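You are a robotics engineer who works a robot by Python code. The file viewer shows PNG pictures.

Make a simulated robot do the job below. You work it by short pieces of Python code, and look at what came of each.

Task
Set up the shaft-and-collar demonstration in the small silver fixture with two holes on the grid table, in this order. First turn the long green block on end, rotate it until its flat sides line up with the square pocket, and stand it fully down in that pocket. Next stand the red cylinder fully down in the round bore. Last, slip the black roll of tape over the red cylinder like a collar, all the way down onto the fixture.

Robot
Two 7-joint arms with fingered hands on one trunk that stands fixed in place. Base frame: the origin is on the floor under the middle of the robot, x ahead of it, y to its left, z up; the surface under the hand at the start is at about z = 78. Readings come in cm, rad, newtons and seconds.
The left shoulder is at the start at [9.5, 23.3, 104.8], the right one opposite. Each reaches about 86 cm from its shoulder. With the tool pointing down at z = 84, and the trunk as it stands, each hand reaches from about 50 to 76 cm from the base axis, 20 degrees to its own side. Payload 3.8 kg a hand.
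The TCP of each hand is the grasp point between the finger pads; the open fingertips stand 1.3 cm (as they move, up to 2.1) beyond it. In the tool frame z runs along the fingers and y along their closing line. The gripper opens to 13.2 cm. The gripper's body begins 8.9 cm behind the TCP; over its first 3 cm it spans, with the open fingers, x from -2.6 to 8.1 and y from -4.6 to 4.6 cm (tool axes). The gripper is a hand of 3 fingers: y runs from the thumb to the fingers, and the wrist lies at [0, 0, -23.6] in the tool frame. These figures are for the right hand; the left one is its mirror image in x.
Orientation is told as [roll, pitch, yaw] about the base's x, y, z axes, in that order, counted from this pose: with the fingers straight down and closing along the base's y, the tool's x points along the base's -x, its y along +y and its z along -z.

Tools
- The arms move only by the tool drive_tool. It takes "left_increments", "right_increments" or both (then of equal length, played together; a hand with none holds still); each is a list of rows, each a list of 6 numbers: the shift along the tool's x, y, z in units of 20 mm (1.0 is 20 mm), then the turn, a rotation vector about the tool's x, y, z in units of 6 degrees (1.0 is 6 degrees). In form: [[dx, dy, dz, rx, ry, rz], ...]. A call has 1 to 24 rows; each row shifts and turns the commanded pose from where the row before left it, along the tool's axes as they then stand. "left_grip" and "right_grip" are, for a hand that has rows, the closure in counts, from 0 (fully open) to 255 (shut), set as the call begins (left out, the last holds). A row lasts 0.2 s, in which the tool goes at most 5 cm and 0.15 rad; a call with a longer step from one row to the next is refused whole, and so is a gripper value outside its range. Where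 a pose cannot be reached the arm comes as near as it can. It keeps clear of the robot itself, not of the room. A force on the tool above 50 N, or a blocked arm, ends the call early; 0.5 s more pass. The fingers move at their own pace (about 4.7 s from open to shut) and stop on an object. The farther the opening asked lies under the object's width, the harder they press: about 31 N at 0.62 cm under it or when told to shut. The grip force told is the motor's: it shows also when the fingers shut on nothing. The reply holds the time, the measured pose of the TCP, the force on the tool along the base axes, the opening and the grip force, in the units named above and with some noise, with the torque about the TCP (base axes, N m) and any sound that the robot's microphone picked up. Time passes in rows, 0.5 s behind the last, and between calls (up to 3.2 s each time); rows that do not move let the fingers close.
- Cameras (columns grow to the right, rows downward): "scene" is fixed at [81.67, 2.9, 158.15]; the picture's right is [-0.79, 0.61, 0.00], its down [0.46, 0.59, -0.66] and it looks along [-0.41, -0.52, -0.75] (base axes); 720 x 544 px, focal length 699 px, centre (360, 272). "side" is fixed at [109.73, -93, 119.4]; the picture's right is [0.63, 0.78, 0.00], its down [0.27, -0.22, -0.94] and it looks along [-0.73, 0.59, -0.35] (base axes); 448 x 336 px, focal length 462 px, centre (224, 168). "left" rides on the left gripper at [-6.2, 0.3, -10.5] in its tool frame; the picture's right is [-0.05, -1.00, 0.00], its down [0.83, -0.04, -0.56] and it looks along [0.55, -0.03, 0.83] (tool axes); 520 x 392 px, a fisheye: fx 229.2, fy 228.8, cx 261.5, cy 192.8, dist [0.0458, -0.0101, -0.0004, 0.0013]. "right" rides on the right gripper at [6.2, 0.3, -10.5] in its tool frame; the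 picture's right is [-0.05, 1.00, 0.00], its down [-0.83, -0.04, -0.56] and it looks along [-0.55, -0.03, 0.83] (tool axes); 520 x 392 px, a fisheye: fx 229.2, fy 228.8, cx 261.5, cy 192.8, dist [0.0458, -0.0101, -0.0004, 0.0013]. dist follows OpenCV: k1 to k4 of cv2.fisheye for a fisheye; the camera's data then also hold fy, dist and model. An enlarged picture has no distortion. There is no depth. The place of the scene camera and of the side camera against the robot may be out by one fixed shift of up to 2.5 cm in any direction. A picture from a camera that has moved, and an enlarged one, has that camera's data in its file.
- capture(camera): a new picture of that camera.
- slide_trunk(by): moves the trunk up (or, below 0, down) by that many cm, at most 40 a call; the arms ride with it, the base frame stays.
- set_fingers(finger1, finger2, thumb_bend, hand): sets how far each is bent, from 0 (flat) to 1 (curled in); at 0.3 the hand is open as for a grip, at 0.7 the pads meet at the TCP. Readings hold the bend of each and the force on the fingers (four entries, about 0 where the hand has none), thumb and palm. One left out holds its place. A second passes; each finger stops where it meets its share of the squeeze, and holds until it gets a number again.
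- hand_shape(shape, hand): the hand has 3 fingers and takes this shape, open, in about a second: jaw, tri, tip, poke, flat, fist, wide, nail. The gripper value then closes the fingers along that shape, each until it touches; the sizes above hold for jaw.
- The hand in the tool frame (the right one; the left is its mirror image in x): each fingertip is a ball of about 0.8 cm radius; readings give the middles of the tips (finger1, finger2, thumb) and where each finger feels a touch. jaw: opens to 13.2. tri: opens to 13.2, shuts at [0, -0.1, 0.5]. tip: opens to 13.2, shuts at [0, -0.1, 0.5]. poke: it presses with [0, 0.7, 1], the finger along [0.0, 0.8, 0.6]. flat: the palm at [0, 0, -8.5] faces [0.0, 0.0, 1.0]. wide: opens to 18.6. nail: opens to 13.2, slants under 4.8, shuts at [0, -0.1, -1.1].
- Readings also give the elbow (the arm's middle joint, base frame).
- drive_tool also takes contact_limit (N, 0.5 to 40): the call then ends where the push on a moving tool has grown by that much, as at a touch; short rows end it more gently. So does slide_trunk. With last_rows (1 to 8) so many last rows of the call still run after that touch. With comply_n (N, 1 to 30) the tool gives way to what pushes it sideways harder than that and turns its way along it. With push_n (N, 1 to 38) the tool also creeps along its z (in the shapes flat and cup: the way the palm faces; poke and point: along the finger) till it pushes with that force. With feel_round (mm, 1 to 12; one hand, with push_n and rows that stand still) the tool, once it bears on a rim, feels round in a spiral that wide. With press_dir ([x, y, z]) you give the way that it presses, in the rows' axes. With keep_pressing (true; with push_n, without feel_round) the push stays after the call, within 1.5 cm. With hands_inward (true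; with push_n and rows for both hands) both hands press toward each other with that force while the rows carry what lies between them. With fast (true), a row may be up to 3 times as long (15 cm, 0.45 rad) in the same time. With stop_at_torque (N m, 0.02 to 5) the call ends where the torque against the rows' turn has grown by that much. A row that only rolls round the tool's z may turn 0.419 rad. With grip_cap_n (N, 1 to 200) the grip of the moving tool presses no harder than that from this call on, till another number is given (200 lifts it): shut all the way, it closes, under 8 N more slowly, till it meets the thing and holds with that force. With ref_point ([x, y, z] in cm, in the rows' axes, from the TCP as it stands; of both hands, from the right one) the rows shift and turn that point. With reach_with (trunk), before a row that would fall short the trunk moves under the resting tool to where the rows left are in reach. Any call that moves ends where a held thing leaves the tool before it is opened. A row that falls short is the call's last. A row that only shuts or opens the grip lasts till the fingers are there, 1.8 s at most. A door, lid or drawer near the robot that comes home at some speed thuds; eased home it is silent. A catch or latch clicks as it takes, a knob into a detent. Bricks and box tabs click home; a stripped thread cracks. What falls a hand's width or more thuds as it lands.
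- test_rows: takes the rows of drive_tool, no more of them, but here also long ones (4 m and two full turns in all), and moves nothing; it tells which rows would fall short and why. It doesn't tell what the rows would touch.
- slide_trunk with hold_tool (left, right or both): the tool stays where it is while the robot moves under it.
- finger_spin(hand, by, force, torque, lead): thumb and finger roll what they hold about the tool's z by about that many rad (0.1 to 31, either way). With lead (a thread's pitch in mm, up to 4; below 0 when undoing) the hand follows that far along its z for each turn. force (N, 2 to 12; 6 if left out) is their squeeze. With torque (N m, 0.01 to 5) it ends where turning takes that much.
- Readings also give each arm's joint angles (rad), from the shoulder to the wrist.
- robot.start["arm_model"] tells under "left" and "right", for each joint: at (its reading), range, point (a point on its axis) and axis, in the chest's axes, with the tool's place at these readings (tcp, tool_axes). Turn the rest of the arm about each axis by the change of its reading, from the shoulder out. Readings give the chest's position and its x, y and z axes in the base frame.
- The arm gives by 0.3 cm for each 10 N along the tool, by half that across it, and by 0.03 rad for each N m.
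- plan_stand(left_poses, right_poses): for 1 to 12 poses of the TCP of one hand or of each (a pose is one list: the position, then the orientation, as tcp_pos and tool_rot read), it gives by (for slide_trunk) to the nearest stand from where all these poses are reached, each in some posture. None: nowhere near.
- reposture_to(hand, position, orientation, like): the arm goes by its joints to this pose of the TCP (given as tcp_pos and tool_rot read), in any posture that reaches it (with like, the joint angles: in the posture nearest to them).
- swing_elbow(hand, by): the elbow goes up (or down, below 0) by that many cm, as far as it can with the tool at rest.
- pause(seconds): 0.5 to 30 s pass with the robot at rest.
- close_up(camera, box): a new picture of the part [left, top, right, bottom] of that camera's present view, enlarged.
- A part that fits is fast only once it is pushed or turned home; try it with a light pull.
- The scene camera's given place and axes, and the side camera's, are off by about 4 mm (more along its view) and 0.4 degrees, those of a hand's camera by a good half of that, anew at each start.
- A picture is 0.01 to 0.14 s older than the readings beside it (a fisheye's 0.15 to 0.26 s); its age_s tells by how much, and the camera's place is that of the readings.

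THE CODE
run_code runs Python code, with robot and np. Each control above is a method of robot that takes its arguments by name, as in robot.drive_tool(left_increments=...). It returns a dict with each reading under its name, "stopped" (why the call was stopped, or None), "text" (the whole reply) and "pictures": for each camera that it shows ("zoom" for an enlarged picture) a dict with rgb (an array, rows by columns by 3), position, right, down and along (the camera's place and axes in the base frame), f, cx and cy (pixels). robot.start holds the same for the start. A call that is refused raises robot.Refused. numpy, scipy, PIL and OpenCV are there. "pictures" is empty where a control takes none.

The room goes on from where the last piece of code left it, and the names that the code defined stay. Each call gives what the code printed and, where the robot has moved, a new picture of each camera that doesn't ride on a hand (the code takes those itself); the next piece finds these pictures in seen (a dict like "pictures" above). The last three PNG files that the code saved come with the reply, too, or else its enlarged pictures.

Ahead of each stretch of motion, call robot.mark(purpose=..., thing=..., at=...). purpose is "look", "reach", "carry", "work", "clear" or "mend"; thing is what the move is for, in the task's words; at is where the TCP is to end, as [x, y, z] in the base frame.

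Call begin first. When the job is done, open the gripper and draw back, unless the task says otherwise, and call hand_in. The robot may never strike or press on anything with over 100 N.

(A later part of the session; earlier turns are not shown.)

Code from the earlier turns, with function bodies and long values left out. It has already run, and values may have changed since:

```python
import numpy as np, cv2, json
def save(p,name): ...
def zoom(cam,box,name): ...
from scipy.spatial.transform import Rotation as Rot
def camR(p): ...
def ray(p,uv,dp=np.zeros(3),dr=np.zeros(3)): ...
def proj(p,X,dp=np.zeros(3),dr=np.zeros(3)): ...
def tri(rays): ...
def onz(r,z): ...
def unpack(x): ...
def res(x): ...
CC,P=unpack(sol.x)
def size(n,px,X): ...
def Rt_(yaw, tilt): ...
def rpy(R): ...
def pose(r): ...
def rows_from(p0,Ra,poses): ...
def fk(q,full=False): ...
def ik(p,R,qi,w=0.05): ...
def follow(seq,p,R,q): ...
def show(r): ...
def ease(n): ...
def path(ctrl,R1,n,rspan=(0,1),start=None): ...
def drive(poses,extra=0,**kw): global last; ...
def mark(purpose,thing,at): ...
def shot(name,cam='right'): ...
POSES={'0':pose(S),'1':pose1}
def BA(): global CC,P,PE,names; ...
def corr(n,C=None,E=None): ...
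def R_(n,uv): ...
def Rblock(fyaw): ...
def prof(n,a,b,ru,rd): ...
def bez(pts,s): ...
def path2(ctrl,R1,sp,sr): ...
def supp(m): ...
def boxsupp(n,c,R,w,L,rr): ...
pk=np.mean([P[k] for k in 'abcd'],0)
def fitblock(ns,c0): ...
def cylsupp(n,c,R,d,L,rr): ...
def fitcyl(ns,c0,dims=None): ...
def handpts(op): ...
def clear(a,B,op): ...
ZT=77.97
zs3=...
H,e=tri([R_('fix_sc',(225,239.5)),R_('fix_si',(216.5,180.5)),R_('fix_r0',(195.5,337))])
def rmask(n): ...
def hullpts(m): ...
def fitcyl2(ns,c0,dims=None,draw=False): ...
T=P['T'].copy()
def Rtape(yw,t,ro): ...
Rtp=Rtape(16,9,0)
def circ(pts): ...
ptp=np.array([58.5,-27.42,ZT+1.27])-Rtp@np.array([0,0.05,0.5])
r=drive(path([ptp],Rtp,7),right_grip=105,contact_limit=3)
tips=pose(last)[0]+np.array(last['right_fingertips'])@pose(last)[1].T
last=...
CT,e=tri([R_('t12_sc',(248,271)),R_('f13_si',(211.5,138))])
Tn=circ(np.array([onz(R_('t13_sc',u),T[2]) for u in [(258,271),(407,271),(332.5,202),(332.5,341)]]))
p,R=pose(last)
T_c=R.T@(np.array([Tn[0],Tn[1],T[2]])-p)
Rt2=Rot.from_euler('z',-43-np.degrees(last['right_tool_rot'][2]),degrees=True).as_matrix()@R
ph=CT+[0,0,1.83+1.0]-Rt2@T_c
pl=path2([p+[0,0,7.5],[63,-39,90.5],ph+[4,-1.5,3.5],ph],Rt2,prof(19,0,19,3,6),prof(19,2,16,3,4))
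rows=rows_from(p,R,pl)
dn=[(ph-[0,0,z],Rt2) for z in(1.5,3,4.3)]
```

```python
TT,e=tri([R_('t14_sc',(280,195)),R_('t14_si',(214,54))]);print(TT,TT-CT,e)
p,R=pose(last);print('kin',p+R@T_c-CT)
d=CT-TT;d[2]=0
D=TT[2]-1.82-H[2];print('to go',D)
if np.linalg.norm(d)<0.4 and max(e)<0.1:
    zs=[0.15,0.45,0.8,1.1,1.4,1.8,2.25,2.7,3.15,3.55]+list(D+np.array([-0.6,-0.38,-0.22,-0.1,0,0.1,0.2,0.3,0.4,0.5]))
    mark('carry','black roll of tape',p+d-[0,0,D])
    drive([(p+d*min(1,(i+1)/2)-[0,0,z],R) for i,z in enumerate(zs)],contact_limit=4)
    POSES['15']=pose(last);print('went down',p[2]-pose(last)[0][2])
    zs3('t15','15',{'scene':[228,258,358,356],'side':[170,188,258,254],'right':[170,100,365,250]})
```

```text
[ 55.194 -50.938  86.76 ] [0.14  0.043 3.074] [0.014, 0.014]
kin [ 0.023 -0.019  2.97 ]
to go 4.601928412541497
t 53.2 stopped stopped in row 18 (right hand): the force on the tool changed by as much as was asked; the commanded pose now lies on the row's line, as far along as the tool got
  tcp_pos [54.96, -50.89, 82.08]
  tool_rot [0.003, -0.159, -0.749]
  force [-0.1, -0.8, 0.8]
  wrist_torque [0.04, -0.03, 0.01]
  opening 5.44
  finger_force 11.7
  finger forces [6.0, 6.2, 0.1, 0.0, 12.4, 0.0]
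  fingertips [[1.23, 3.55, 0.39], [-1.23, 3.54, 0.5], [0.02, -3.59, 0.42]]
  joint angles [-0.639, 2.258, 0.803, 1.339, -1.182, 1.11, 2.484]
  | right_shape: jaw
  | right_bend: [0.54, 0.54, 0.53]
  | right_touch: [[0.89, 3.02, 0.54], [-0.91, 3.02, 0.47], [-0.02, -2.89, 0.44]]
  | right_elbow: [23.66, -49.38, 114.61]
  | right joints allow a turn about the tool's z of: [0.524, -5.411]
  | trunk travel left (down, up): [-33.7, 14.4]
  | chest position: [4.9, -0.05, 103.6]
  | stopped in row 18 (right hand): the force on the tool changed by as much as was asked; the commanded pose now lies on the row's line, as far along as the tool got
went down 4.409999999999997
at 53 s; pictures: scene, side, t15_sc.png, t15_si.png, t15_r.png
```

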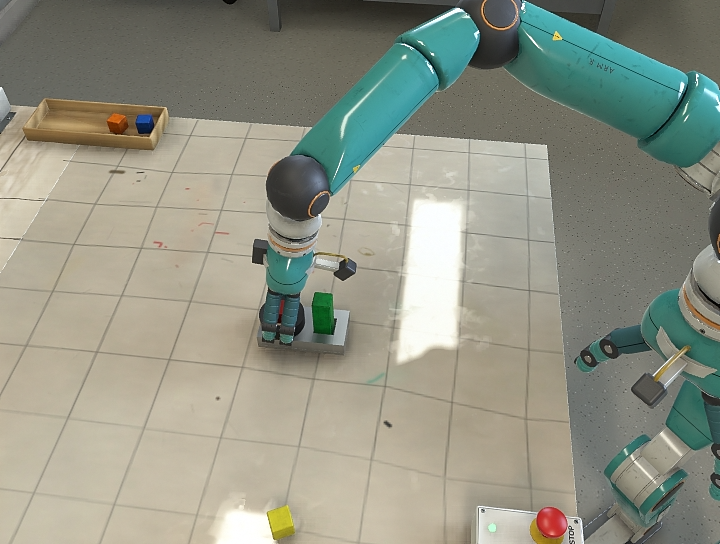

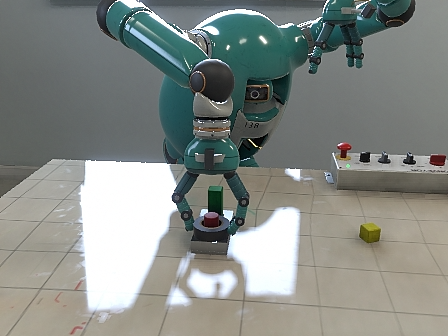

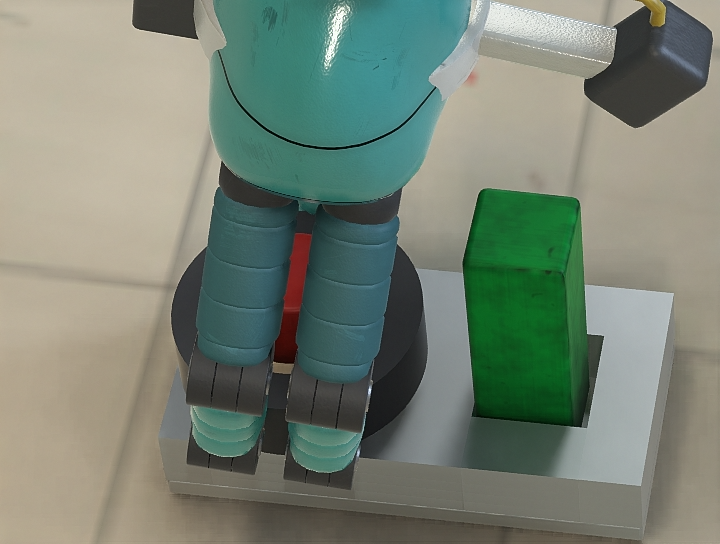

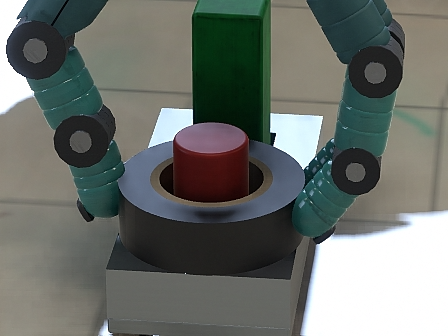

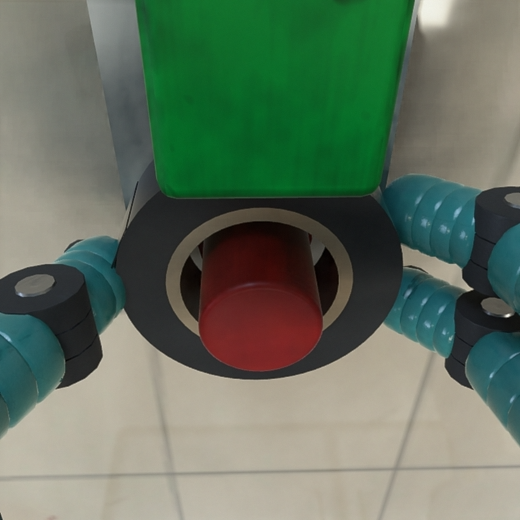

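```python
p,R=pose(last)
pe=p+[-3,-2,16]
mark('clear','black roll of tape',pe)
last=robot.drive_tool(right_increments=[[0]*6],right_grip=95);print(last['right_opening'],last['right_finger forces'],last['stopped'])
if last['right_opening']>7.5:
    drive(path([p+[0,0,7],p+[0,0,13],pe],None,10),right_grip=0)
POSES['16']=pose(last)
zs3('e16','16',{'scene':[240,266,360,356],'side':[163,182,263,257],'right':[190,110,340,260]})
```

```text
7.99 [0.0, 0.1, 0.1, 0.0, 0.0, 0.1] None
t 57.0 stopped None
  tcp_pos [52.02, -52.82, 97.85]
  tool_rot [0.003, -0.159, -0.749]
  force [-0.3, 0.7, 0.2]
  wrist_torque [0.0, 0.02, 0.02]
  opening 13.21
  finger_force 0.0
  finger forces [0.1, 0.0, 0.0, 0.0, 0.0, 0.0]
  fingertips [[1.22, 7.4, 0.52], [-1.3, 7.35, 0.6], [-0.02, -7.49, 0.44]]
  joint angles [-0.23, 2.152, 0.82, 1.274, -1.244, 1.562, 2.403]
  | right_shape: jaw
  | right_bend: [0.3, 0.3, 0.28]
  | right_elbow: [19.31, -50.12, 117.19]
  | right joints allow a turn about the tool's z of: [0.524, -5.411]
  | trunk travel left (down, up): [-33.7, 14.4]
  | chest position: [4.91, -0.05, 103.6]
at 57 s; pictures: scene, side, e16_sc.png, e16_si.png, e16_r.png
```

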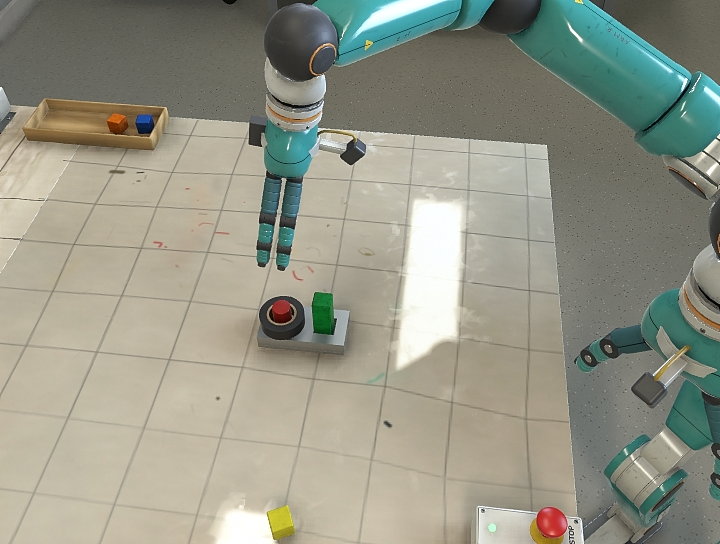

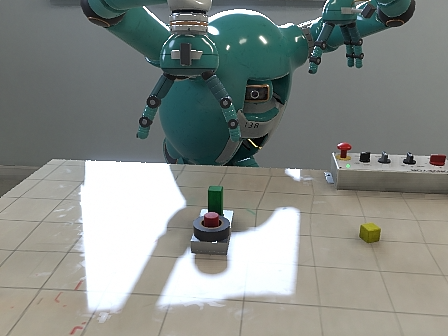

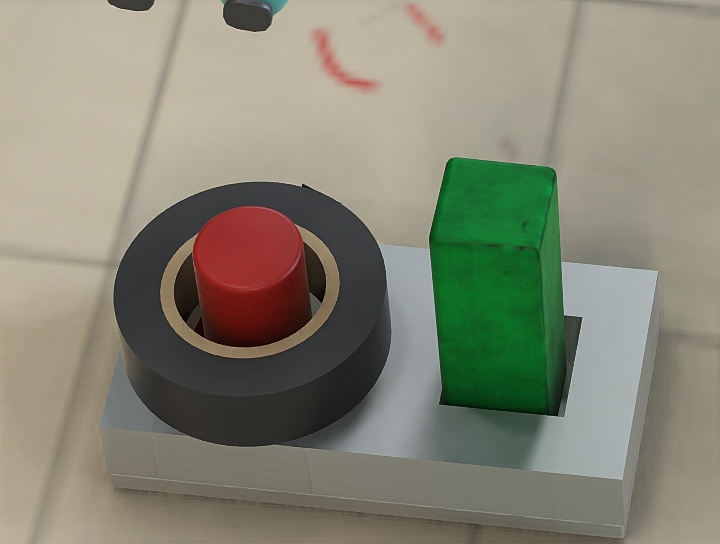

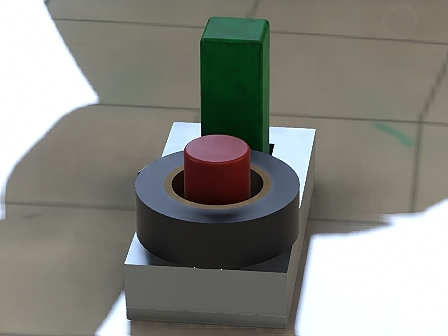

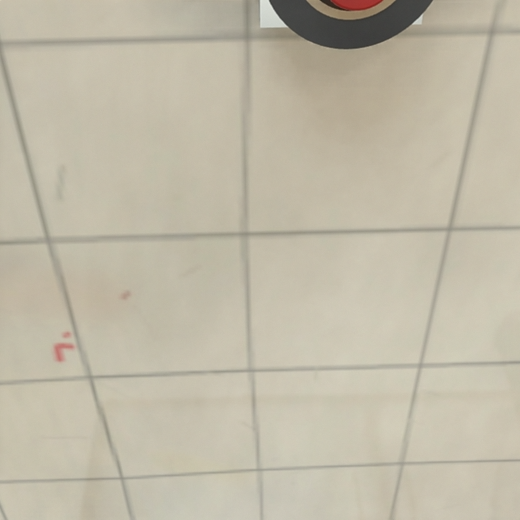

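```python
for nm,a,b,L in [('block',(493,202),(235.5,29),7.6),('cylinder',(248,247),(217,149),5.1),('tape',(250.5,288),(218,184),T[2]-ZT)]:
    X,e=tri([R_('e16_sc',a),R_('e16_si',b)]);print(nm,X,e,'top over fixture',round(X[2]-H[2],2),'bottom',round(X[2]-L-H[2],2))
o,d=R_('fix_sc',(434,257)); t=((P['a']-o)[:2]@d[:2])/(d[:2]@d[:2]);print('pocket floor',(o+t*d)[2]-H[2])
```

```text
block [ 51.011 -46.96   86.118] [0.0, 0.0] top over fixture 5.78 bottom -1.82
cylinder [ 55.044 -50.999  83.66 ] [0.004, 0.004] top over fixture 3.32 bottom -1.78
tape [ 55.115 -51.014  82.215] [0.003, 0.003] top over fixture 1.88 bottom 0.06
pocket floor -1.8408625872609434
at 57 s; pictures: none, as the robot has not moved
```

Request:
hand_in()

```text
Handed in.
```

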